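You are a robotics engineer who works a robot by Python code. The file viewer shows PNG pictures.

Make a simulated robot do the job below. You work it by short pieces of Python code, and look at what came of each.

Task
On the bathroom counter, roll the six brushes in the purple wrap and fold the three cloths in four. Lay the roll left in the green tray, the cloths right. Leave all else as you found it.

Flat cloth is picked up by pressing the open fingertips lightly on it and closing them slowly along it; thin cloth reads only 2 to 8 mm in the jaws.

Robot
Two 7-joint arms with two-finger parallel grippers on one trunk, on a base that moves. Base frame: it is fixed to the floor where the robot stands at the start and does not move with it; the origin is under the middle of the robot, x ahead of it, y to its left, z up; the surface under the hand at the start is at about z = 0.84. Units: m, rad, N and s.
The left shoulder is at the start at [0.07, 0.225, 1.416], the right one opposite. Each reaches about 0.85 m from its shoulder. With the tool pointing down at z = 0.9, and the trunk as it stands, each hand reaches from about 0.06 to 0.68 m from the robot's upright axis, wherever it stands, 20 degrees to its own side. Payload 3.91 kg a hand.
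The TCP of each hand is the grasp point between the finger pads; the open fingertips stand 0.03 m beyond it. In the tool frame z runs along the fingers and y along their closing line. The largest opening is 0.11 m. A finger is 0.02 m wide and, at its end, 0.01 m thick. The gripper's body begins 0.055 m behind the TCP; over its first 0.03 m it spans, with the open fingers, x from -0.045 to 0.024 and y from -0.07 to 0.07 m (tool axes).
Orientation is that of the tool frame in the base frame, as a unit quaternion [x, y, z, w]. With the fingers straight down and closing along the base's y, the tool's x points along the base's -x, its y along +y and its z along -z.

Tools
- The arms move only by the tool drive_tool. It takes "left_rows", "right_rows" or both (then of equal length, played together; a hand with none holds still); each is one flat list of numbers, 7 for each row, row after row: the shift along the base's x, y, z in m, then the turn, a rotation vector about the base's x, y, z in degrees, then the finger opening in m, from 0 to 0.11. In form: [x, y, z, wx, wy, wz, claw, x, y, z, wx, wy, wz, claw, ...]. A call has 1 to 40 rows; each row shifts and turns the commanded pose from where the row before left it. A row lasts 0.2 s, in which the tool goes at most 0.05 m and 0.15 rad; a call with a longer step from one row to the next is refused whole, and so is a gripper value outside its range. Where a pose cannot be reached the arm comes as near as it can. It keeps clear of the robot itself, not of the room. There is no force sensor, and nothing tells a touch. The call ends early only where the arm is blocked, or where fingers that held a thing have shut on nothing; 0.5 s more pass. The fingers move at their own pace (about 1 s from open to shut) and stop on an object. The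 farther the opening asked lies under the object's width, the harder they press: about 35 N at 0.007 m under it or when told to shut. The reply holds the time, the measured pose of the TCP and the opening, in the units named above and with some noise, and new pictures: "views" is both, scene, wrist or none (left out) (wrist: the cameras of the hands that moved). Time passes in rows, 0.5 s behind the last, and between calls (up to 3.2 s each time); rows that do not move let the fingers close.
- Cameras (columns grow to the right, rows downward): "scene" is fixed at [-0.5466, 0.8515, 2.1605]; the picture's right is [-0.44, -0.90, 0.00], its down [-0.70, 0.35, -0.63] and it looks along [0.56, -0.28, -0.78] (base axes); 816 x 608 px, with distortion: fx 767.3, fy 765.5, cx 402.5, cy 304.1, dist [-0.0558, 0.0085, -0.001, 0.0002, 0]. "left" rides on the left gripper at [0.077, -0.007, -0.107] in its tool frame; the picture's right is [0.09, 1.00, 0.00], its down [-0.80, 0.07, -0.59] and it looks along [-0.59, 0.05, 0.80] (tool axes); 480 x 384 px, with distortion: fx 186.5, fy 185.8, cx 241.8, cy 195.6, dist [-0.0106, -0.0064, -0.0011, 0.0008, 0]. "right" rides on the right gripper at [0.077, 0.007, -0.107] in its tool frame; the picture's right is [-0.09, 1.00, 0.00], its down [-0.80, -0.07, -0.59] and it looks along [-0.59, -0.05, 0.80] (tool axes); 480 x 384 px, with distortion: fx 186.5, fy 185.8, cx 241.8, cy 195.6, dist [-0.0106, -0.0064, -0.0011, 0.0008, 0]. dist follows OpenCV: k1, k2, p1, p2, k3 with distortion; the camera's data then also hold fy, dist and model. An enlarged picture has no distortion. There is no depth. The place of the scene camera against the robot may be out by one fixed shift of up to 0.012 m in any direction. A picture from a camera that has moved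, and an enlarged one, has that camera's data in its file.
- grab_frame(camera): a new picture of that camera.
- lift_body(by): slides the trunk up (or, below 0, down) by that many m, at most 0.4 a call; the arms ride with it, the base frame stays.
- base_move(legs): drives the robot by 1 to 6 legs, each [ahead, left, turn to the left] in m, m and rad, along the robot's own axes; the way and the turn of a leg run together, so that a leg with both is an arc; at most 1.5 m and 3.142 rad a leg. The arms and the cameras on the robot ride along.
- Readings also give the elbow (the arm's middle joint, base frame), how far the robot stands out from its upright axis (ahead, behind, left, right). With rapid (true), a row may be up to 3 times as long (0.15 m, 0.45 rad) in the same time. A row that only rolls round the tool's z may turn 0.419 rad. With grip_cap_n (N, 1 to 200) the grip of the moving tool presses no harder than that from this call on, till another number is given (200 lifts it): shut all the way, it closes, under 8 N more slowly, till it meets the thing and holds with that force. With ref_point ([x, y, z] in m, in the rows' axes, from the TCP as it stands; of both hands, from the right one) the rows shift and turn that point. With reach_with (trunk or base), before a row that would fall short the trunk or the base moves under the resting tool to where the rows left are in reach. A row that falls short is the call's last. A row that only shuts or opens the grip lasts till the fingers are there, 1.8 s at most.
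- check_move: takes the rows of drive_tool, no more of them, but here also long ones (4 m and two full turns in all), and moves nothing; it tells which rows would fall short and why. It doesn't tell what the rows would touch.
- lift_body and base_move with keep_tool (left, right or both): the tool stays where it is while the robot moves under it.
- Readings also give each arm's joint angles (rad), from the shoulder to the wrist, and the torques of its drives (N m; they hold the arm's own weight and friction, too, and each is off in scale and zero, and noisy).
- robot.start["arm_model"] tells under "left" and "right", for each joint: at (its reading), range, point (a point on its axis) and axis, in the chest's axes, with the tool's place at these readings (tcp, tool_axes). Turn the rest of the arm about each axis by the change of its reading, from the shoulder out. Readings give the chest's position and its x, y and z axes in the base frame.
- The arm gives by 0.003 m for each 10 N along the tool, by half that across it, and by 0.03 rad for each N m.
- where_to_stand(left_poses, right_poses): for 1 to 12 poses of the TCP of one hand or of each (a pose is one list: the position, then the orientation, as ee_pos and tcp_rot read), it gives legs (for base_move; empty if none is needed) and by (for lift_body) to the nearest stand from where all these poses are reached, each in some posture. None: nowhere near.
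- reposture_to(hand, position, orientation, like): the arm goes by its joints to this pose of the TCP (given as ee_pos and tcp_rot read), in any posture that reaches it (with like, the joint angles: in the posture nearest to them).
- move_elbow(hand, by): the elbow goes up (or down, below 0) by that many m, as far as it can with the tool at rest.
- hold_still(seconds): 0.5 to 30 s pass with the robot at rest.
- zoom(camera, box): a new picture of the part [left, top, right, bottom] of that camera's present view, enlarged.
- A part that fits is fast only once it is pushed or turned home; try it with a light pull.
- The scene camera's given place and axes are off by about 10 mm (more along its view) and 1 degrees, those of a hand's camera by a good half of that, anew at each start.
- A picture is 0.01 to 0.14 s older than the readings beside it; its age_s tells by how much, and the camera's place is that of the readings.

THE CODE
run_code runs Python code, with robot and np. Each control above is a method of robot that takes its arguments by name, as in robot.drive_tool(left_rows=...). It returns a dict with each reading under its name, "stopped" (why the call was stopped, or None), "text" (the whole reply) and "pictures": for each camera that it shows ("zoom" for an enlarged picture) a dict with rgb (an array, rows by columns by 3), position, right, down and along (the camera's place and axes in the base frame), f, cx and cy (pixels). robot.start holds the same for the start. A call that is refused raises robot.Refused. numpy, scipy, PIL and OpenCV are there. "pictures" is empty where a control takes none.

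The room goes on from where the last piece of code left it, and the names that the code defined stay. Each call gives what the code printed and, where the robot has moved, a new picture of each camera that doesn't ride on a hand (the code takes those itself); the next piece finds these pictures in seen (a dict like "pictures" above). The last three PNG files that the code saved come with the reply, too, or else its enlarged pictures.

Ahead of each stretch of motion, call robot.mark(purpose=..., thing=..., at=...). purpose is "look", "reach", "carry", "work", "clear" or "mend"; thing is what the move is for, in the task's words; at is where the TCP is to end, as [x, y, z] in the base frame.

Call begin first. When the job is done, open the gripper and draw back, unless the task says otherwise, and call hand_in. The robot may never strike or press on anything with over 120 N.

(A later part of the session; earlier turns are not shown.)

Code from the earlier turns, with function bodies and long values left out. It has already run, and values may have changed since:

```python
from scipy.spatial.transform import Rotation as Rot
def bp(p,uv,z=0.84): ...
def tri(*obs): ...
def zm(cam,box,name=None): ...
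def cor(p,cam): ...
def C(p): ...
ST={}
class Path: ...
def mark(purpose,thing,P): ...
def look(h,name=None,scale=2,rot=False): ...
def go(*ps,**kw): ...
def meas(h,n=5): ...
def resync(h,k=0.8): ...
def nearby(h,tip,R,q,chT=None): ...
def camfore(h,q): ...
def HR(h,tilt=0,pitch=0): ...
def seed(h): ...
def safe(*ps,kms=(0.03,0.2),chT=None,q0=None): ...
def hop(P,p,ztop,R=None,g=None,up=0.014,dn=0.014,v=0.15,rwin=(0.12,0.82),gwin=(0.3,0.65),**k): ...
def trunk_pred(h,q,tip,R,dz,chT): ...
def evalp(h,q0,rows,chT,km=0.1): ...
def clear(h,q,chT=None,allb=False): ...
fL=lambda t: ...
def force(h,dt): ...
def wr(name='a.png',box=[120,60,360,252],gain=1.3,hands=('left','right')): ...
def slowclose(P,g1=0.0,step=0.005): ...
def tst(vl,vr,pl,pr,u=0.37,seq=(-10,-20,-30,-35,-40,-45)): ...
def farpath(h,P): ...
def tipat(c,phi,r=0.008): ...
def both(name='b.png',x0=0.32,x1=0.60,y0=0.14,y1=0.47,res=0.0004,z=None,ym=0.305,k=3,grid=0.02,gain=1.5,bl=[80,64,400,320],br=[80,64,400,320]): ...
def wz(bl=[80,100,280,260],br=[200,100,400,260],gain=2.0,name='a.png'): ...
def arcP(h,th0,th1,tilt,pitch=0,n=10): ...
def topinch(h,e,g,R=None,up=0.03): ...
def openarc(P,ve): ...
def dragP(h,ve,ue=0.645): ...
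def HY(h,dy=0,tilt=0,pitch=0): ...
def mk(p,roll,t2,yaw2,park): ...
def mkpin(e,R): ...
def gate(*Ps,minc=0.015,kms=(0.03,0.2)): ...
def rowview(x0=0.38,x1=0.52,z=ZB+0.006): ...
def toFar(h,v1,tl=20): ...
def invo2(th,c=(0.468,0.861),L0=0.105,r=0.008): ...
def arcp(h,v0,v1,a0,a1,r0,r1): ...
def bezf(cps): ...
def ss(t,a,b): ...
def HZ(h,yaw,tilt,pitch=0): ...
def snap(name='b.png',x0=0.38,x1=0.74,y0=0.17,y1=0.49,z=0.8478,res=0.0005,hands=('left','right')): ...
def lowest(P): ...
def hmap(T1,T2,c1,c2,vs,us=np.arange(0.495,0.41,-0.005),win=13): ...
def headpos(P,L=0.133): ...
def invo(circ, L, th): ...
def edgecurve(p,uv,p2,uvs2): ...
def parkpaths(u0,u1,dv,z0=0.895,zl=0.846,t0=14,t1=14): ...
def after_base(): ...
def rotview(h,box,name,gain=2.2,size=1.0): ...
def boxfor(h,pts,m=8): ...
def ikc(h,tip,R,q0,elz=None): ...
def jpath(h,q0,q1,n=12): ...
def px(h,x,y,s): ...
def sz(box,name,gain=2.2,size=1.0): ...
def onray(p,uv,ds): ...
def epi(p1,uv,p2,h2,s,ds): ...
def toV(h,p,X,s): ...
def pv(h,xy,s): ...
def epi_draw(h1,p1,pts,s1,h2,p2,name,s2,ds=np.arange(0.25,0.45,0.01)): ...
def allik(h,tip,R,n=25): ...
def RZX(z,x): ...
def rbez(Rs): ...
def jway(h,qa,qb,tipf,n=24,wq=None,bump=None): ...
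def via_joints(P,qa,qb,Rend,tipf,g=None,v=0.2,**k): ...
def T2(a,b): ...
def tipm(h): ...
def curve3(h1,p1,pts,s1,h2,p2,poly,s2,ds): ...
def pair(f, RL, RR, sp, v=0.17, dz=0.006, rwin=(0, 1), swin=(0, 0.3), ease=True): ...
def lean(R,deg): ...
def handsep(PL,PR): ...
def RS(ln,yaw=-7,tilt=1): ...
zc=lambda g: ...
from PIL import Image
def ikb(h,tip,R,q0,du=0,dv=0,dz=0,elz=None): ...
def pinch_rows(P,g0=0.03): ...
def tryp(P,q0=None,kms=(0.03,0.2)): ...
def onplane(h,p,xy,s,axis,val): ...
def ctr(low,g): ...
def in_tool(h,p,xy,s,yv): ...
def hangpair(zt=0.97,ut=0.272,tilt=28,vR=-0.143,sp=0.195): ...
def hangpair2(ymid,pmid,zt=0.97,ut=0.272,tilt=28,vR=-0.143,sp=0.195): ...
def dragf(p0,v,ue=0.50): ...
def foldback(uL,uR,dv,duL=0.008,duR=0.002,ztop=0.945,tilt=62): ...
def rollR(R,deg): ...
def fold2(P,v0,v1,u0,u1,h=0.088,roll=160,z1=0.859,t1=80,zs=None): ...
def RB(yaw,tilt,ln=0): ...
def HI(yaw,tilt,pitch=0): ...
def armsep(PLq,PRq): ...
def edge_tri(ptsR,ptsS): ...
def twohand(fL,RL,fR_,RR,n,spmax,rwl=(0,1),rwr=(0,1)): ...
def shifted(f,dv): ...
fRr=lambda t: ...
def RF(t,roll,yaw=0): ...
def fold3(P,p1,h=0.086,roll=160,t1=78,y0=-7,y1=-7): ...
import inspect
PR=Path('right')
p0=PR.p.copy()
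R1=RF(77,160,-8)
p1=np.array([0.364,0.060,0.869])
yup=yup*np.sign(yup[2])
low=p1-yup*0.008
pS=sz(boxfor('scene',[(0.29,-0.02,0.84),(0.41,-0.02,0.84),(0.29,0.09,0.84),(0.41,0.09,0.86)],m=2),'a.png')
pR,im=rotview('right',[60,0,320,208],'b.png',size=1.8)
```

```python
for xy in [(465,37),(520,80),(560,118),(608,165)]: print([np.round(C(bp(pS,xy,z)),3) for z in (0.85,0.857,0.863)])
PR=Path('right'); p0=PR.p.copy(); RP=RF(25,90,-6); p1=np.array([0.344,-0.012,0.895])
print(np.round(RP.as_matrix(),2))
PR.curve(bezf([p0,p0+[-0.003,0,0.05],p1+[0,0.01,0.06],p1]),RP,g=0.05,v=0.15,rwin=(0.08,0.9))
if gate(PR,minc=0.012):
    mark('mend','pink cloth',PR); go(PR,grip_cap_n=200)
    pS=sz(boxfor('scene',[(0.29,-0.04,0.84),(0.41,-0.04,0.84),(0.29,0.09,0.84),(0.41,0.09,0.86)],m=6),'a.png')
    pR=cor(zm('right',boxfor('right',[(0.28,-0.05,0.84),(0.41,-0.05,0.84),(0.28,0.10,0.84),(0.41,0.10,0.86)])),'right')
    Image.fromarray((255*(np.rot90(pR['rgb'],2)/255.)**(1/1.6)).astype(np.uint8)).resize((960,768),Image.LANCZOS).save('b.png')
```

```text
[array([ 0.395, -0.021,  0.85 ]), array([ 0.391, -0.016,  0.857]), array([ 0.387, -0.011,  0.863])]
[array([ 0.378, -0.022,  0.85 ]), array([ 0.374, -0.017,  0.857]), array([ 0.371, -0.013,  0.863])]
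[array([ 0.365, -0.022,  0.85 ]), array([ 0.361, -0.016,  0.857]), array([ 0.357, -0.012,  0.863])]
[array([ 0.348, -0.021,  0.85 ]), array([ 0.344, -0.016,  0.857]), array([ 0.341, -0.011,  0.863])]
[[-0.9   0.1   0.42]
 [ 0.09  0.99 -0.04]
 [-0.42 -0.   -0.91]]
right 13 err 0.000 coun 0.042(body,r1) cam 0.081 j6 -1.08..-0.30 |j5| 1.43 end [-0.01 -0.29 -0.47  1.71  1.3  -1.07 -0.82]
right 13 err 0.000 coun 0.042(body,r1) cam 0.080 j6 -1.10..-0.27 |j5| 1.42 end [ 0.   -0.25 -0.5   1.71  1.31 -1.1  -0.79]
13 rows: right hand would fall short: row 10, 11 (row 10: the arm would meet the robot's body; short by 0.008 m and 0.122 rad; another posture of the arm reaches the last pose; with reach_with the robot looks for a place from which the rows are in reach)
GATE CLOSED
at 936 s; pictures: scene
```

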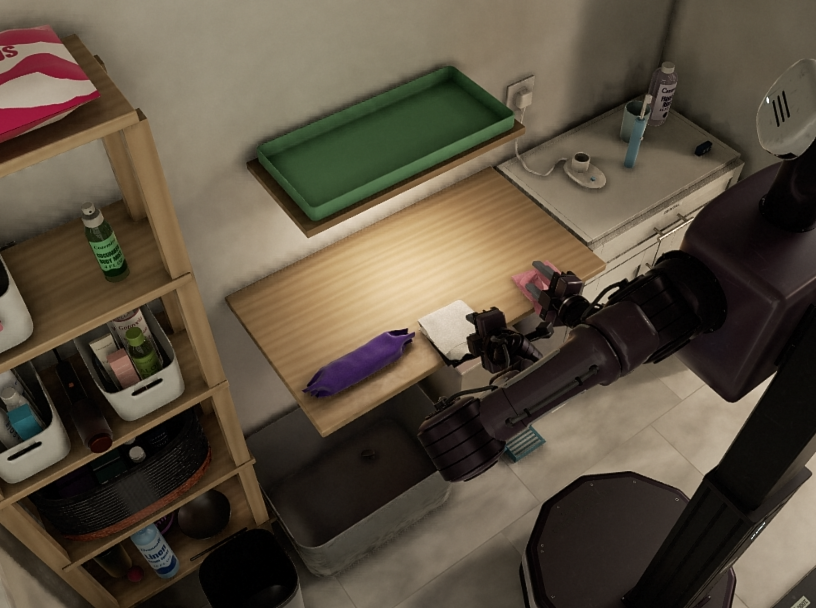

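```python
def plan(t,roll,full):
    PR=Path('right'); p0=PR.p.copy(); RP=RF(t,roll,0); p1=np.array([0.352,-0.011,0.895])
    PR.curve(bezf([p0,p0+[-0.003,0,0.045],p1+[-0.01,0.01,0.05],p1]),RP,g=0.05,v=0.15,rwin=(0.08,0.9))
    if full:
        PR.line([0.352,-0.011,0.847]); PR.line([0.352,0.06,0.98]); 
        PR.line([0.352,-0.03,0.86],Rot.from_euler('x',50,degrees=True)*RP)
    return PR
for t,roll in [(45,90),(50,90),(38,90)]:
    print(t,roll); gate(plan(t,roll,True),minc=0.005,kms=(0.1,))
print(np.round((Rot.from_euler('x',50,degrees=True)*RF(45,90,0)).as_matrix(),2))
```

```text
45 90
right 29 err 0.000 coun 0.028(body,r29) cam 0.079 j6 -1.02..-0.25 |j5| 1.35 end [-0.3   0.13 -0.01  1.68 -0.61 -0.25  1.02]
29 rows: every row is in reach
50 90
right 29 err 0.000 coun 0.025(body,r29) cam 0.081 j6 -0.87..-0.13 |j5| 1.26 end [-0.32  0.31 -0.23  1.71 -0.31 -0.13  1.14]
29 rows: every row is in reach
38 90
right 29 err 0.064 coun 0.030(body,r29) cam 0.059 j6 -1.51..-0.29 |j5| 1.38 end [-0.18 -0.18  0.35  1.61 -1.01 -0.53  0.84]
29 rows: every row is in reach
[[-0.71  0.    0.71]
 [ 0.54  0.64  0.54]
 [-0.45  0.77 -0.45]]
at 936 s; pictures: scene
```

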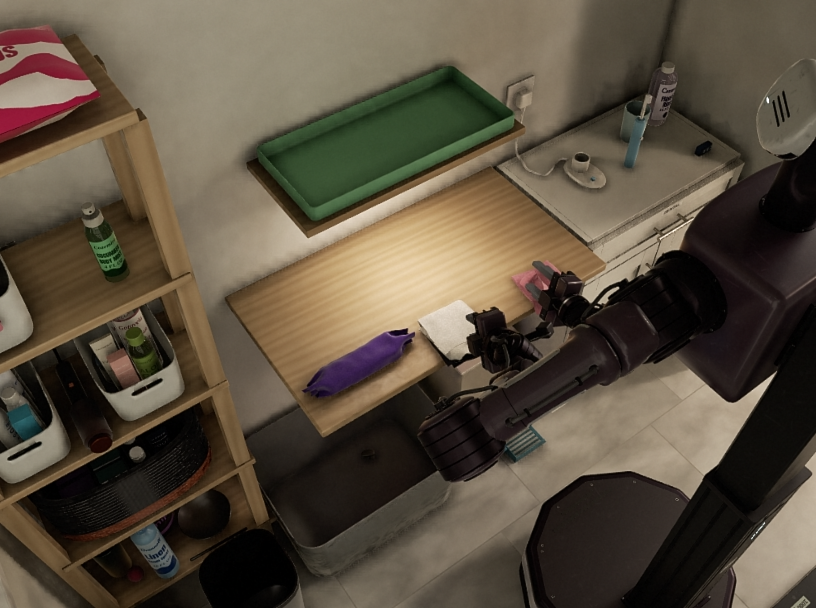

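```python
PR=Path('right'); p0=PR.p.copy(); RP=RF(45,90,0); p1=np.array([0.340,-0.012,0.892])
PR.curve(bezf([p0,p0+[-0.003,0,0.045],p1+[-0.01,0.01,0.045],p1]),RP,g=0.05,v=0.15,rwin=(0.08,0.9))
if gate(PR,minc=0.012,kms=(0.1,)):
    mark('mend','pink cloth',PR); go(PR,grip_cap_n=200)
    pS=sz(boxfor('scene',[(0.29,-0.04,0.84),(0.41,-0.04,0.84),(0.29,0.09,0.84),(0.41,0.09,0.86)],m=6),'a.png')
    pR=cor(zm('right',boxfor('right',[(0.28,-0.05,0.84),(0.41,-0.05,0.84),(0.28,0.10,0.84),(0.41,0.10,0.86)])),'right')
    Image.fromarray((255*(np.rot90(pR['rgb'],2)/255.)**(1/1.6)).astype(np.uint8)).resize((960,768),Image.LANCZOS).save('b.png')
```

```text
right 12 err 0.000 coun 0.041(body,r1) cam 0.081 j6 -0.84..-0.28 |j5| 1.26 end [-0.2   0.13 -0.67  1.88  0.75 -0.82 -0.1 ]
12 rows: every row is in reach
["right joints allow a turn about the tool's z of: [0.873, -6.283]"]
right tip [ 0.3406 -0.0126  0.8928] err mm [ 0.5 -0.5  0.8] deg [-0.2 -0.1 -0.1] g 0.0491 el [-0.11 -0.19  1.04] q [-0.2   0.15 -0.68  1.89  0.75 -0.83 -0.08]
rows 12 chest z 1.3402 clock 939.5 wall 7s 21:53
right clear 0.111 ('body', 'counter')
at 940 s; pictures: scene, a.png, b.png
```

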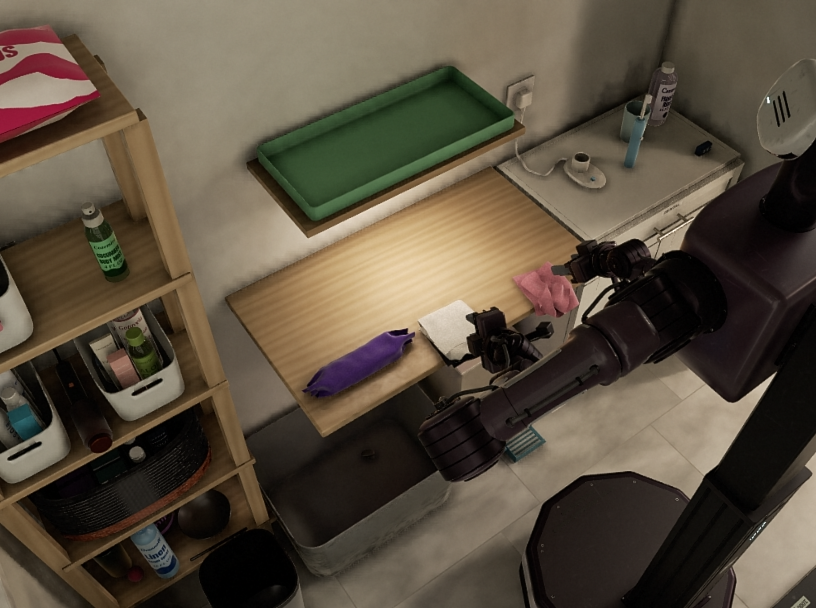

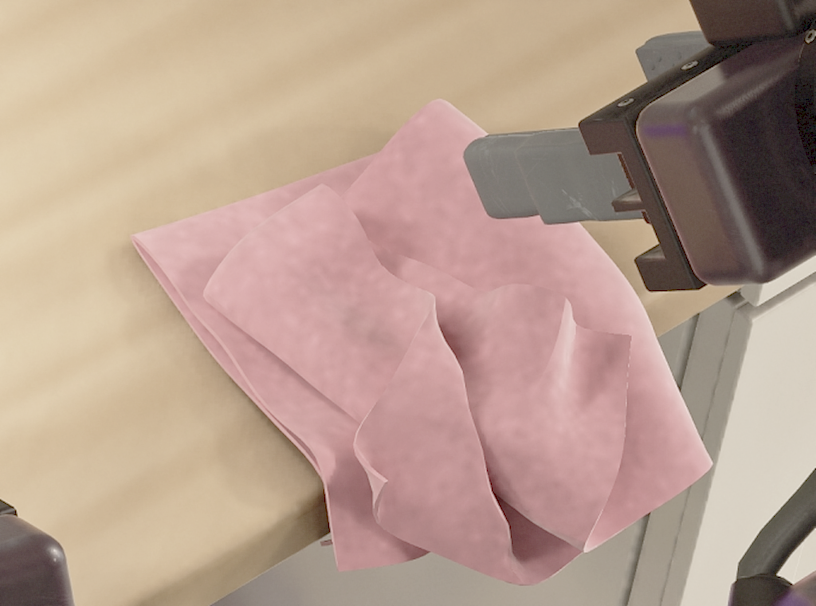

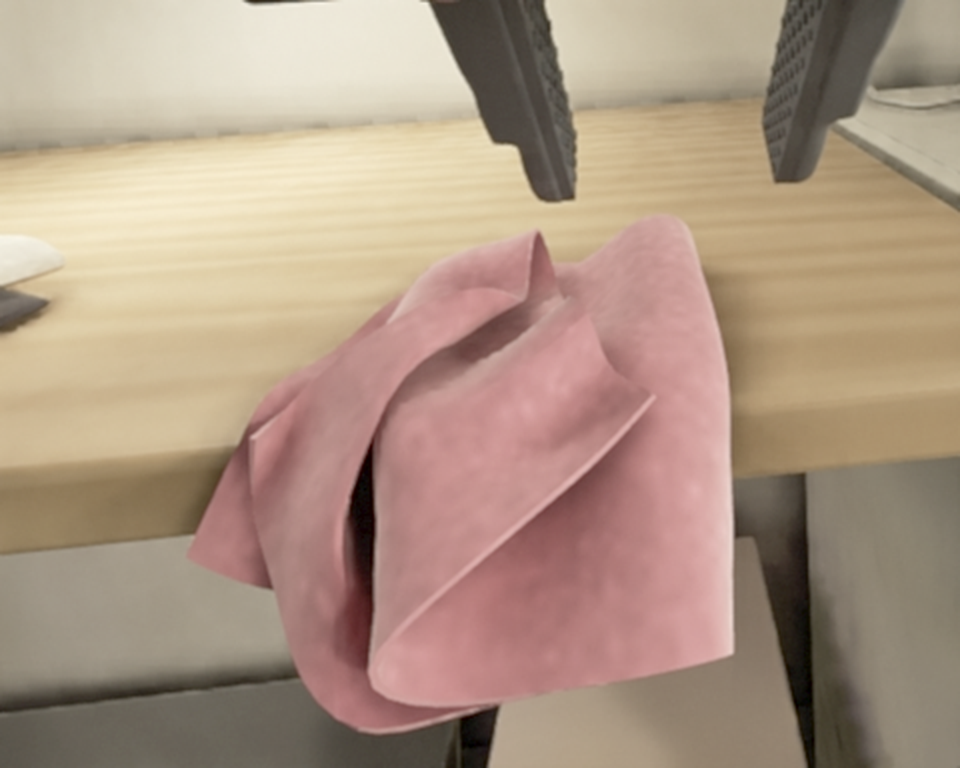

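```python
def pr(xy): return (480-xy[0]/2,384-xy[1]/2)
for nm,a,b in [('fold hem',(711,464),(733,653)),('flap corner',(630,335),(655,398)),('fold far',(437,99),(665,215)),('flap spine',(323,185),(538,232)),('low hem corner',(338,570),(187,554))]:
    X,e=tri((pS,a),(pR,pr(b))); print(nm,np.round(C(X),3),np.round(np.abs(e).max(),1))
for xy in [(400,255),(470,288),(515,285),(568,297)]: print(np.round(C(bp(pS,xy,0.858)),3))
PR=Path('right'); p1=np.array([0.351,-0.013,0.8535])
PR.curve(bezf([PR.p,p1+[0,0,0.025],p1]),RP,g=0.044,v=0.08)
if gate(PR,minc=0.012,kms=(0.1,)):
    mark('mend','pink cloth',PR); go(PR,grip_cap_n=200)
    pR=cor(zm('right',boxfor('right',[(0.28,-0.05,0.84),(0.41,-0.05,0.84),(0.28,0.08,0.84),(0.41,0.08,0.86)])),'right')
    Image.fromarray((255*(np.rot90(pR['rgb'],2)/255.)**(1/1.6)).astype(np.uint8)).resize((960,768),Image.LANCZOS).save('b.png')
    pS=sz(boxfor('scene',[(0.29,-0.04,0.84),(0.41,-0.04,0.84),(0.29,0.09,0.84),(0.41,0.09,0.86)],m=6),'a.png')
```

```text
fold hem [ 0.273 -0.013  0.822] 6.7
flap corner [ 0.3   -0.003  0.854] 1.7
fold far [ 0.384 -0.011  0.862] 2.4
flap spine [0.38  0.032 0.861] 0.1
low hem corner [0.299 0.093 0.829] 5.0
[0.352 0.03  0.858]
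[0.333 0.023 0.858]
[0.327 0.013 0.858]
[0.316 0.004 0.858]
right 4 err 0.000  cam 0.081 j6 -0.83..-0.77 |j5| 0.73 end [-0.15  0.17 -0.68  1.75  0.64 -0.77  0.07]
4 rows: every row is in reach
["right joints allow a turn about the tool's z of: [0.698, -6.109]"]
right tip [ 0.3505 -0.0129  0.8542] err mm [-0.5 -0.   0.7] deg [ 0.4  0.1 -0.1] g 0.0429 el [-0.11 -0.19  1.04] q [-0.2   0.13 -0.63  1.77  0.62 -0.75  0.03]
rows 4 chest z 1.3402 clock 941.2 wall 3s 21:53
right clear 0.072 ('body', 'counter')
at 941 s; pictures: scene, b.png, a.png
```

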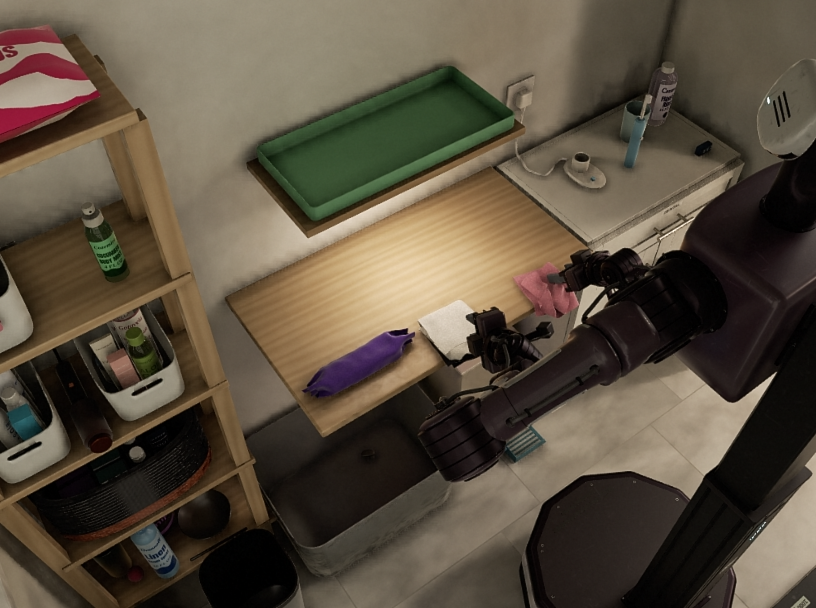

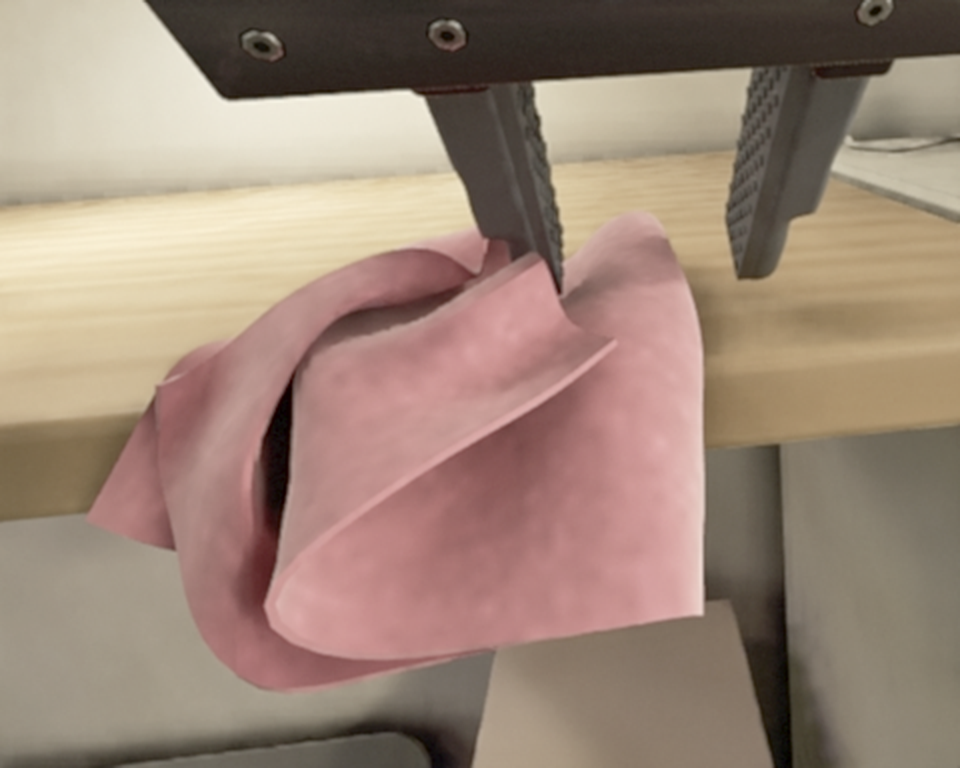

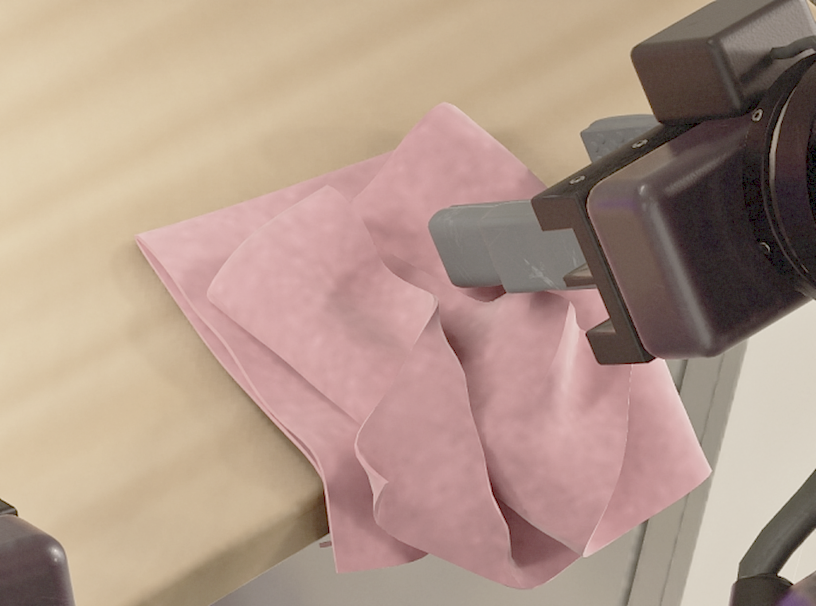

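```python
PR=Path('right'); p1=PR.p.copy()
PR._add(p1+[0,0.001,-0.001],RP,0.03); PR.hold(1,0.0); PR.hold(2,0.0)
mark('mend','pink cloth',PR); go(PR,grip_cap_n=12)
print(ST['right_grip_width'])
if ST['right_grip_width']>0.002:
    PR=Path('right'); p1=PR.p.copy()
    PR.curve(bezf([p1,p1+[0.003,0.0,0.06],p1+[0.02,0.04,0.10],p1+[0.02,0.05,0.145]]),RP,v=0.16)
    mark('mend','pink cloth',PR); go(PR,grip_cap_n=12)
pR=cor(look('right'),'right')
Image.fromarray((255*(np.rot90(pR['rgb'],2)/255.)**(1/1.6)).astype(np.uint8)).resize((960,768),Image.LANCZOS).save('b.png')
pS=sz(boxfor('scene',[(0.29,-0.04,0.84),(0.43,-0.04,1.0),(0.29,0.12,0.84),(0.43,0.12,0.86)],m=6),'a.png')
```

```text
["right joints allow a turn about the tool's z of: [0.698, -6.109]"]
right tip [ 0.3511 -0.0119  0.8537] err mm [0.1 0.1 1.2] deg [-0.1 -0.2  0.1] g 0.0064 el [-0.11 -0.19  1.04] q [-0.19  0.13 -0.63  1.76  0.63 -0.74  0.02]
rows 4 chest z 1.3402 clock 944.7 wall 11s 21:54
right clear 0.072 ('body', 'counter')
0.0064
["right joints allow a turn about the tool's z of: [0.524, -6.283]"]
right tip [0.3709 0.0379 0.9981] err mm [-0.1 -0.   0.6] deg [-0.2 -0.   0. ] g 0.0062 el [-0.02 -0.14  1.04] q [ 0.13  0.   -0.89  1.9   1.35 -1.07 -0.54]
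rows 7 chest z 1.3401 clock 946.5 wall 8s 21:54
right clear 0.168 ('body', 'shelf')
at 947 s; pictures: scene, b.png, a.png
```

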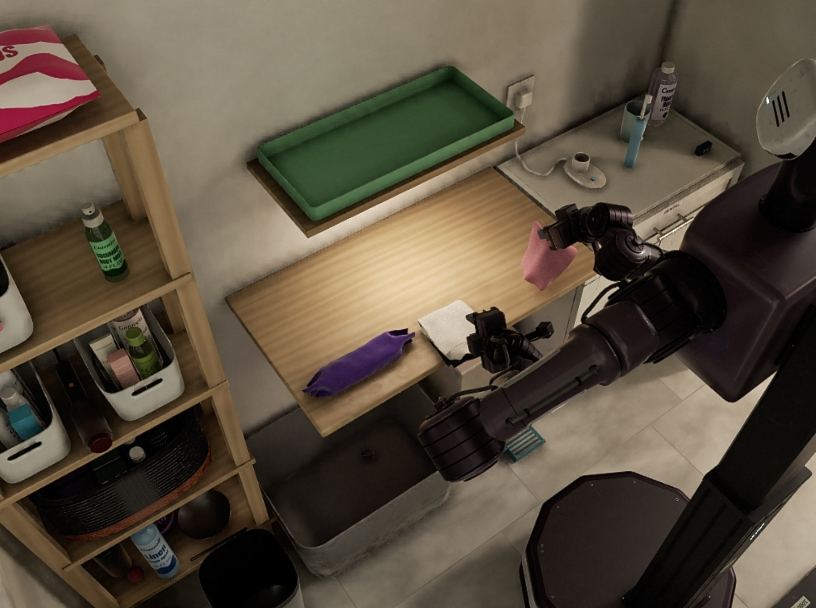

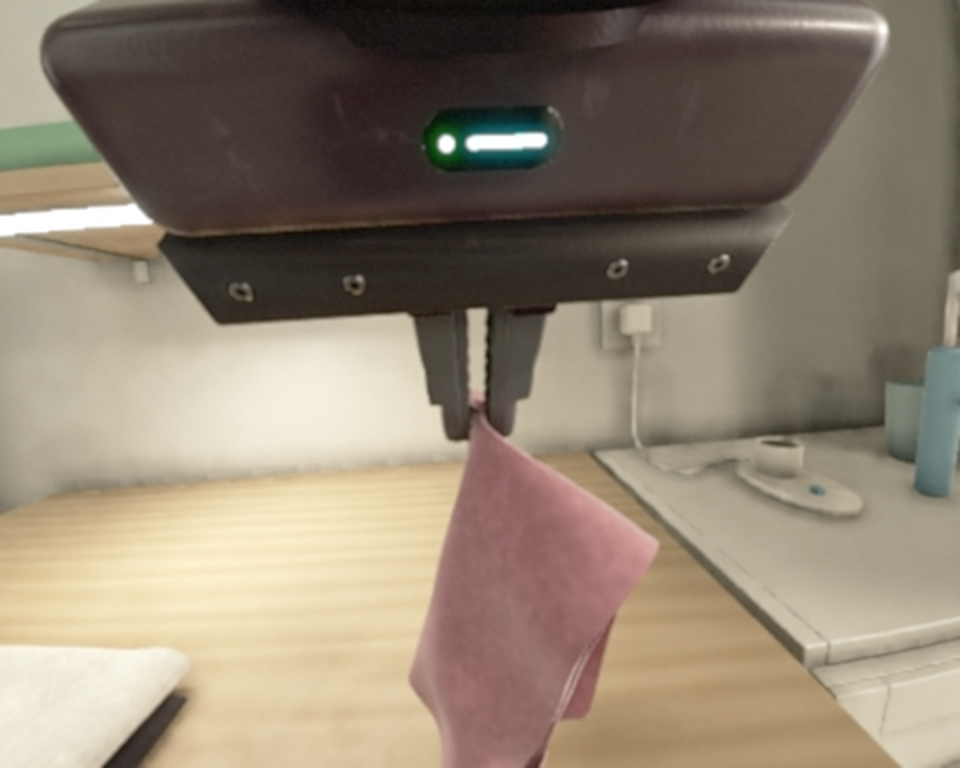

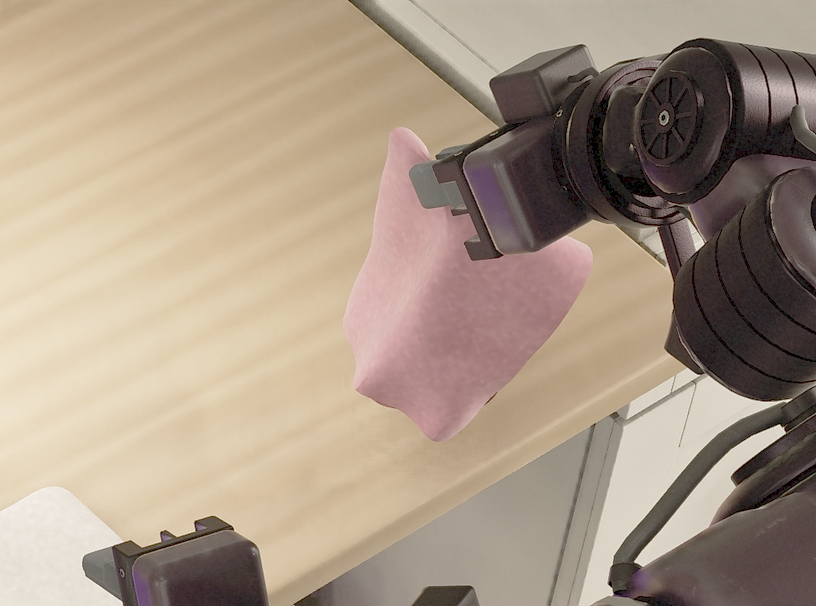

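```python
pS=sz(boxfor('scene',[(0.30,0.0,0.95),(0.41,0.03,1.0),(0.31,0.09,0.87),(0.41,0.08,0.87)],m=6),'a.png')
pR=cor(zm('right',[120,0,360,192]),'right')
Image.fromarray((255*(np.rot90(pR['rgb'],2)/255.)**(1/1.8)).astype(np.uint8)).resize((960,768),Image.LANCZOS).save('b.png')
pL=cor(look('left'),'left'); Image.fromarray((255*(np.rot90(pL['rgb'],-1)/255.)**(1/2.0)).astype(np.uint8)).save('c.png')
```

```text
at 949 s; pictures: a.png, b.png, c.png
```

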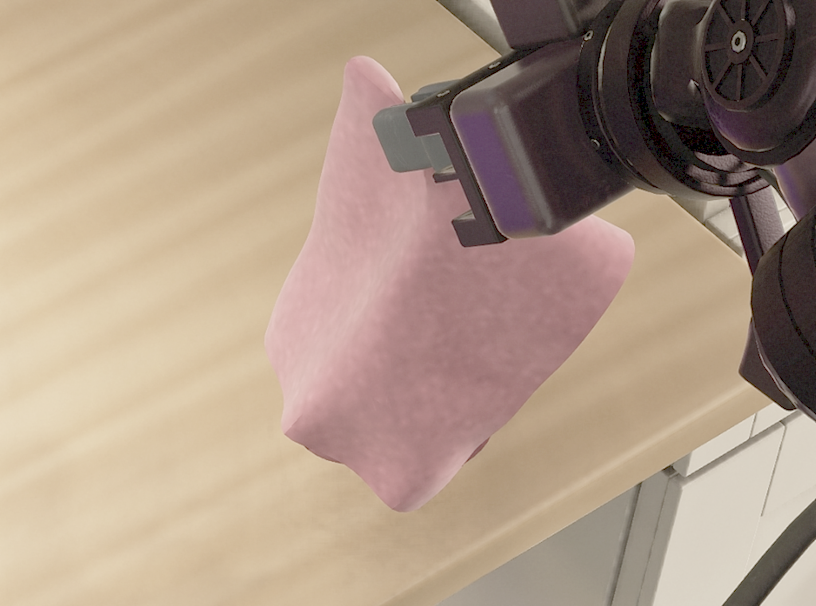

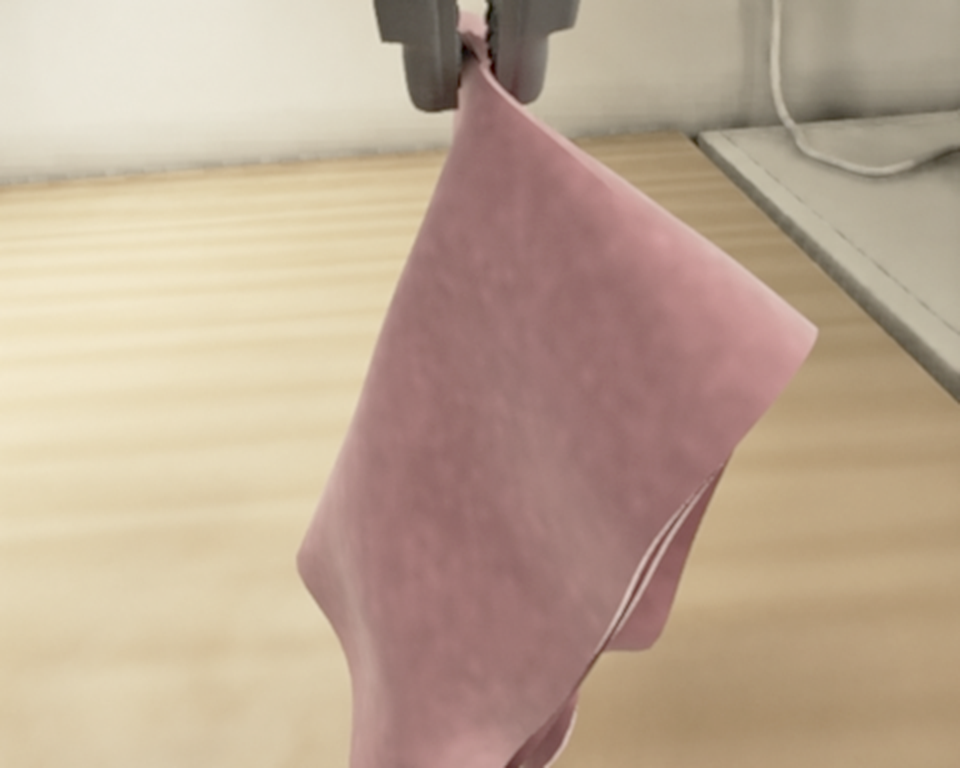

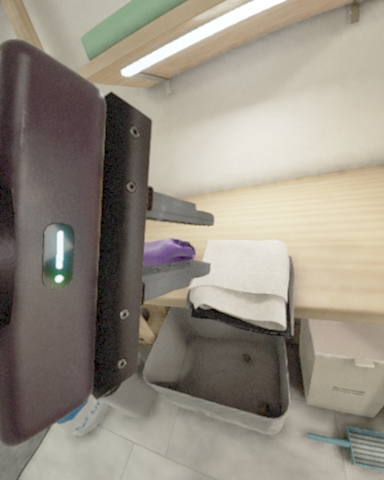

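```python
PR=Path('right'); p0=PR.p.copy(); RL=Rot.from_euler('x',55,degrees=True)*RP
pe=np.array([0.378,-0.078,0.861])
PR.curve(bezf([p0,[0.355,0.11,0.99],[0.345,0.115,0.93],[0.352,0.02,0.915],[0.368,-0.03,0.872],pe]),RL,v=0.12,rwin=(0.3,0.95))
print([np.round(r[0],3) for r in PR.rows[::2]])
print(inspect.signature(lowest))
if gate(PR,minc=0.012,kms=(0.1,)):
    mark('mend','pink cloth',PR); go(PR,grip_cap_n=12)
    pS=sz(boxfor('scene',[(0.28,-0.12,0.84),(0.44,-0.12,0.86),(0.28,0.09,0.84),(0.44,0.09,0.86)],m=6),'a.png')
    pR=cor(look('right'),'right')
    Image.fromarray((255*(np.rot90(pR['rgb'],2)/255.)**(1/1.6)).astype(np.uint8)).resize((960,768),Image.LANCZOS).save('b.png')
```

```text
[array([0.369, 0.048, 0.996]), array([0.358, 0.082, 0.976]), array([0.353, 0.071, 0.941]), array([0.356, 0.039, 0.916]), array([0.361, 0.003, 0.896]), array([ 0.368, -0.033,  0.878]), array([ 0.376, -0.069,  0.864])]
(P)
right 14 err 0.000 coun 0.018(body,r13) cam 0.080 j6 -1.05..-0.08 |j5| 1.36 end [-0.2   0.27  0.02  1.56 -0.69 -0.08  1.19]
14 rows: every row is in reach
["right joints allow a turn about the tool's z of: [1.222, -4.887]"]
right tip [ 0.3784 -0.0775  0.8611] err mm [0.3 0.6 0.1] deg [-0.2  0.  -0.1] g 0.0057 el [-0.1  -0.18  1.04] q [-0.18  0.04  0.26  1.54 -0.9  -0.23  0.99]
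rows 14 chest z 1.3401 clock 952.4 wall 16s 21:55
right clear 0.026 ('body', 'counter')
at 952 s; pictures: scene, a.png, b.png
```

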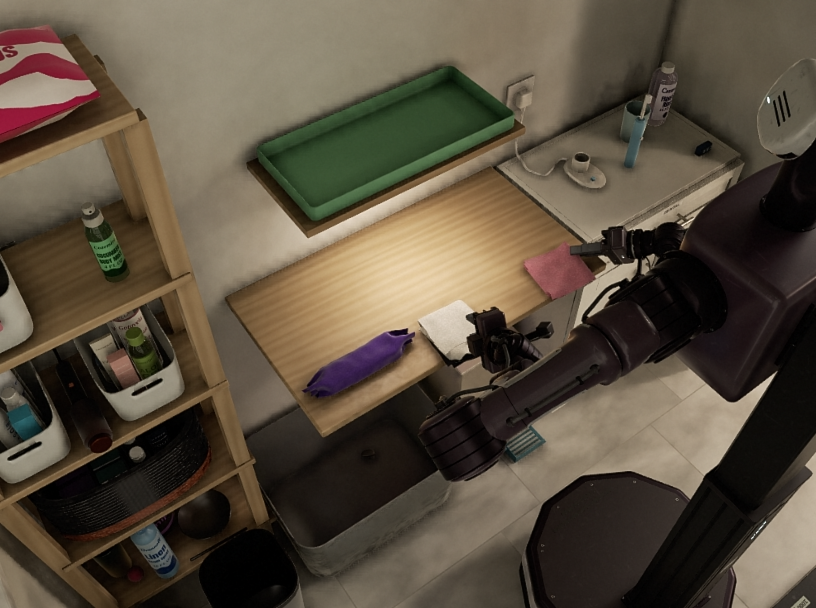

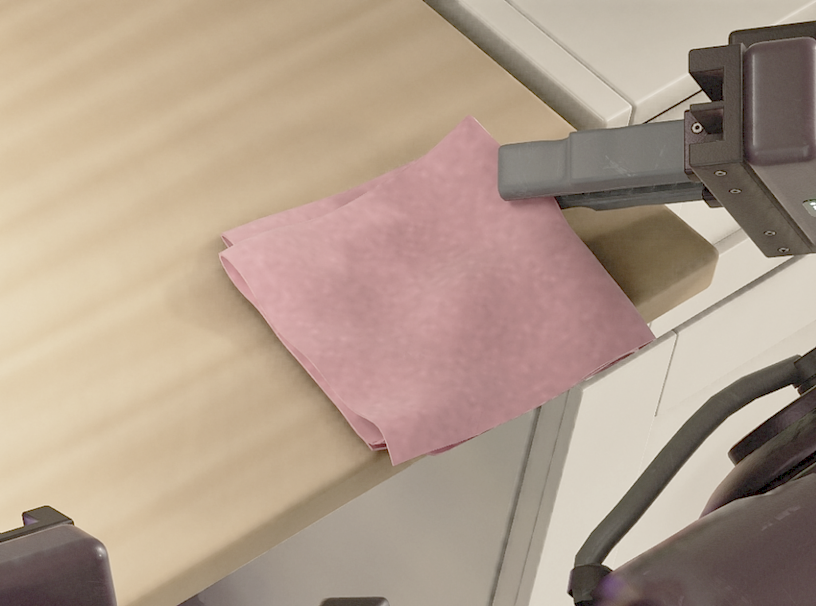

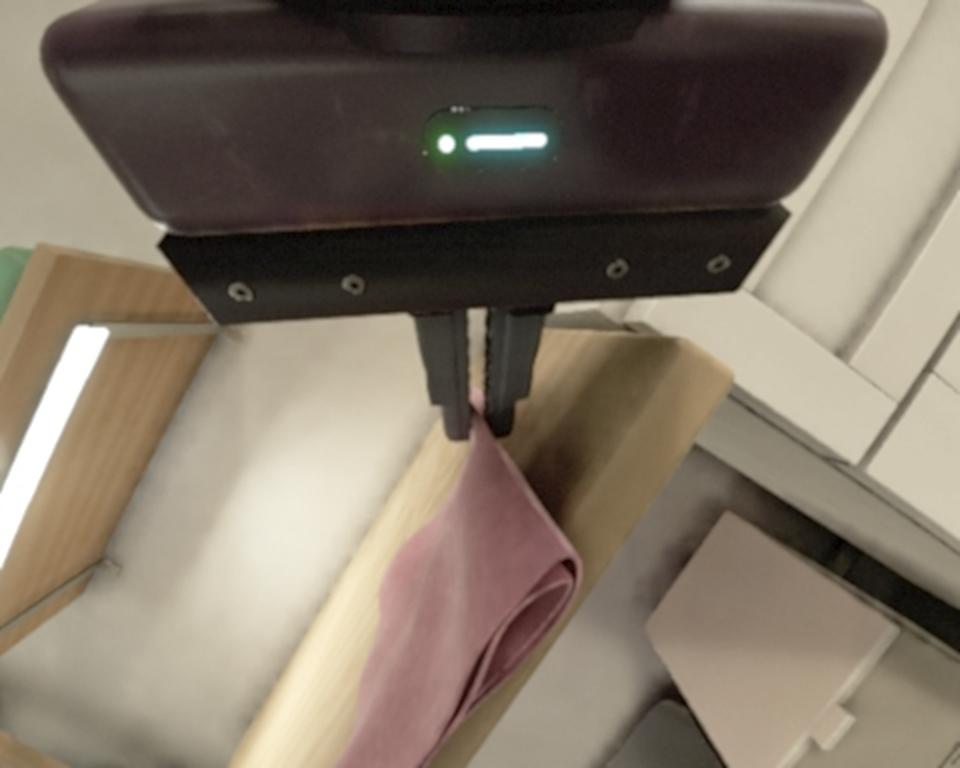

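```python
for nm,xy,z in [('near left',(393,464),0.848),('near left low',(372,449),0.842),('near mid',(530,408),0.845),('near right',(654,340),0.85),('far left',(220,255),0.85),('far left low',(221,236),0.843),('far right',(470,116),0.86),('edge',(300,525),0.8396),('edge corner',(718,250),0.8396)]:
    print(nm,np.round(C(bp(pS,xy,z)),3))
```

```text
near left [0.302 0.046 0.848]
near left low [0.315 0.043 0.842]
near mid [ 0.294 -0.016  0.845]
near right [ 0.289 -0.074  0.85 ]
far left [0.417 0.031 0.85 ]
far left low [0.429 0.019 0.843]
far right [ 0.41 -0.09  0.86]
edge [0.304 0.088 0.84 ]
edge corner [ 0.314 -0.134  0.84 ]
at 952 s; pictures: none, as the robot has not moved
```

```python
PR=Path('right'); p0=PR.p.copy(); R0=PR.R
R1=Rot.from_euler('z',4,degrees=True)*R0
PR.line(p0+[-0.007,-0.002,-0.002],R1,n=2,v=0.05)
yup=R1.apply([0,1,0]); yup=yup*np.sign(yup[2]); low=PR.p-yup*0.003
for g in (0.016,0.03,0.036): PR._add(low+yup*g/2,R1,g)
PR.hold(1)
p1=PR.p.copy(); 
PR.curve(bezf([p1,p1+[-0.006,-0.035,0.004],p1+[-0.03,-0.05,0.03],p1+[-0.06,-0.04,0.035]]),R1,v=0.1,ease=(True,False))
RG=RF(79,180,-3); p2=PR.p.copy(); pe=np.array([0.245,-0.012,0.848])
PR.curve(bezf([p2,p2+[-0.06,0.015,0.005],[0.215,-0.02,0.86],pe]),RG,g=0.056,v=0.16,ease=(False,True))
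print(lowest(PR))
if gate(PR,minc=0.012,kms=(0.1,)):
    mark('reach','pink cloth',PR); go(PR,grip_cap_n=200)
    pS=sz(boxfor('scene',[(0.24,-0.12,0.84),(0.44,-0.12,0.86),(0.24,0.09,0.84),(0.44,0.09,0.86)],m=6),'a.png')
    pR,im=rotview('right',[60,0,420,288],'b.png',size=1.6)
```

```text
[8, 7, 5, 5, 5, 5, 6, 10, 18, 27, 35, 40, 41, 42, 42, 43, 43, 43, 44, 38, 29, 21, 12, 4, -3, -10, -16, -21, -25, -28, -29]
right 31 err 0.000 coun 0.023(body,r6) cam 0.081 j6 -0.40..0.21 |j5| 1.02 end [-0.38  0.2  -0.92  1.5   1.02  0.21 -1.29]
31 rows: every row is in reach
["right joints allow a turn about the tool's z of: [0.0, -1.92]"]
right tip [ 0.2457 -0.0114  0.8473] err mm [ 0.7  0.6 -0.7] deg [-0.1 -0.1  0.1] g 0.0565 el [-0.24 -0.12  1.09] q [-0.65 -0.09 -0.44  1.6   0.45  0.45 -1.65]
rows 31 chest z 1.3397 clock 959.2 wall 11s 21:56
right clear 0.153 ('body', 'counter')
at 959 s; pictures: scene, a.png, b.png
```

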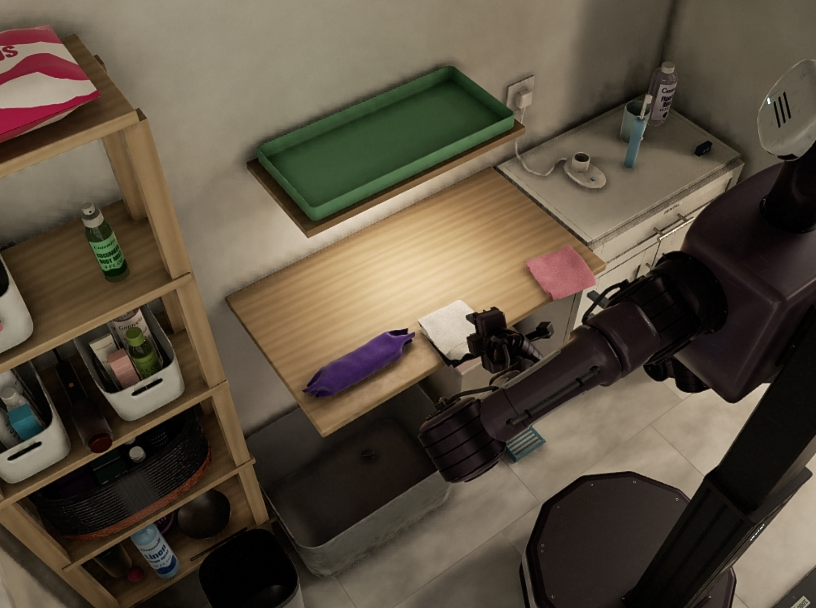

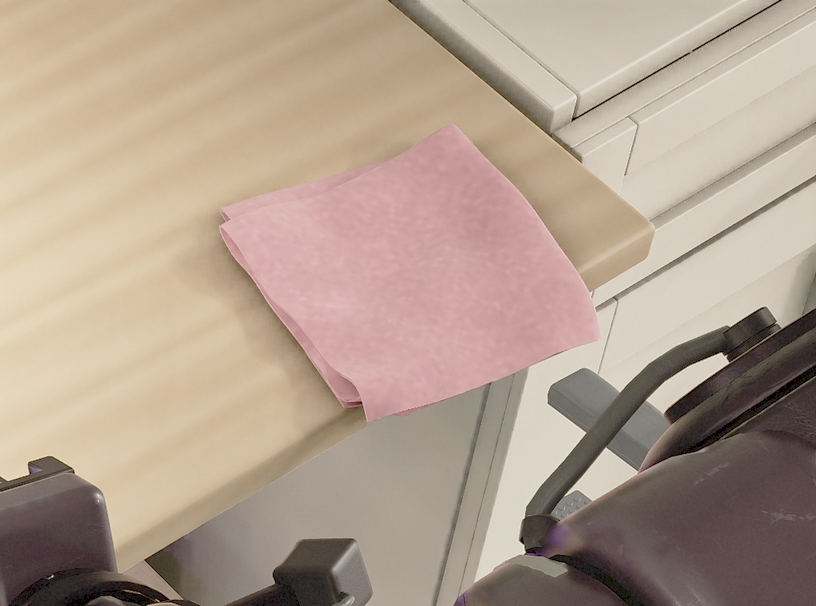

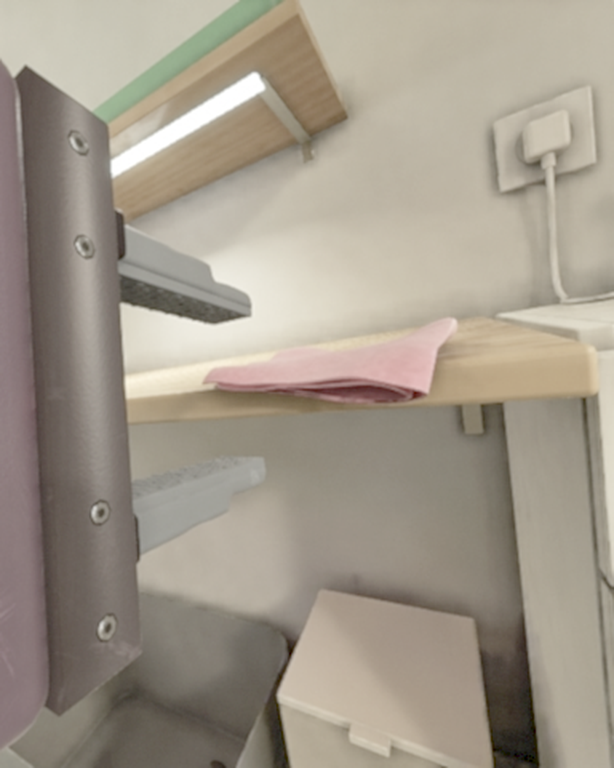

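```python
print('near right',T2(('scene',pS,(599,339),1),('right',pR,(428,394),1.6)))
print('near left',T2(('scene',pS,(366,420),1),('right',pR,(205,382),1.6)))
print('far right',T2(('scene',pS,(452,124),1),('right',pR,(453,320),1.6)))
pR2,im=rotview('right',boxfor('right',[(0.29,-0.08,0.835),(0.30,0.05,0.845),(0.41,-0.09,0.86)],m=4),'b.png',size=2)
for xy in [(430,405),(490,383),(545,360)]: print(np.round(C(bp(pS,xy,0.84)),3))
pS2=sz(boxfor('scene',[(0.27,0.2,0.84),(0.44,0.2,0.86),(0.27,0.39,0.84),(0.44,0.39,0.86)],m=4),'a.png')
pL,im=rotview('left',boxfor('left',[(0.27,0.2,0.83),(0.43,0.2,0.86),(0.27,0.35,0.83),(0.43,0.35,0.86)]),None)
Image.fromarray(np.rot90(im,2)).resize((768,960),Image.LANCZOS).save('c.png')
```

```text
near right (array([ 0.28586965, -0.07706001,  0.83078654]), np.float64(1.4))
near left (array([0.30334726, 0.04092051, 0.84508249]), np.float64(4.7))
far right (array([ 0.39927388, -0.09268311,  0.85528265]), np.float64(0.2))
[0.295 0.013 0.84 ]
[ 0.289 -0.016  0.84 ]
[ 0.285 -0.043  0.84 ]
at 959 s; pictures: b.png, a.png, c.png
```

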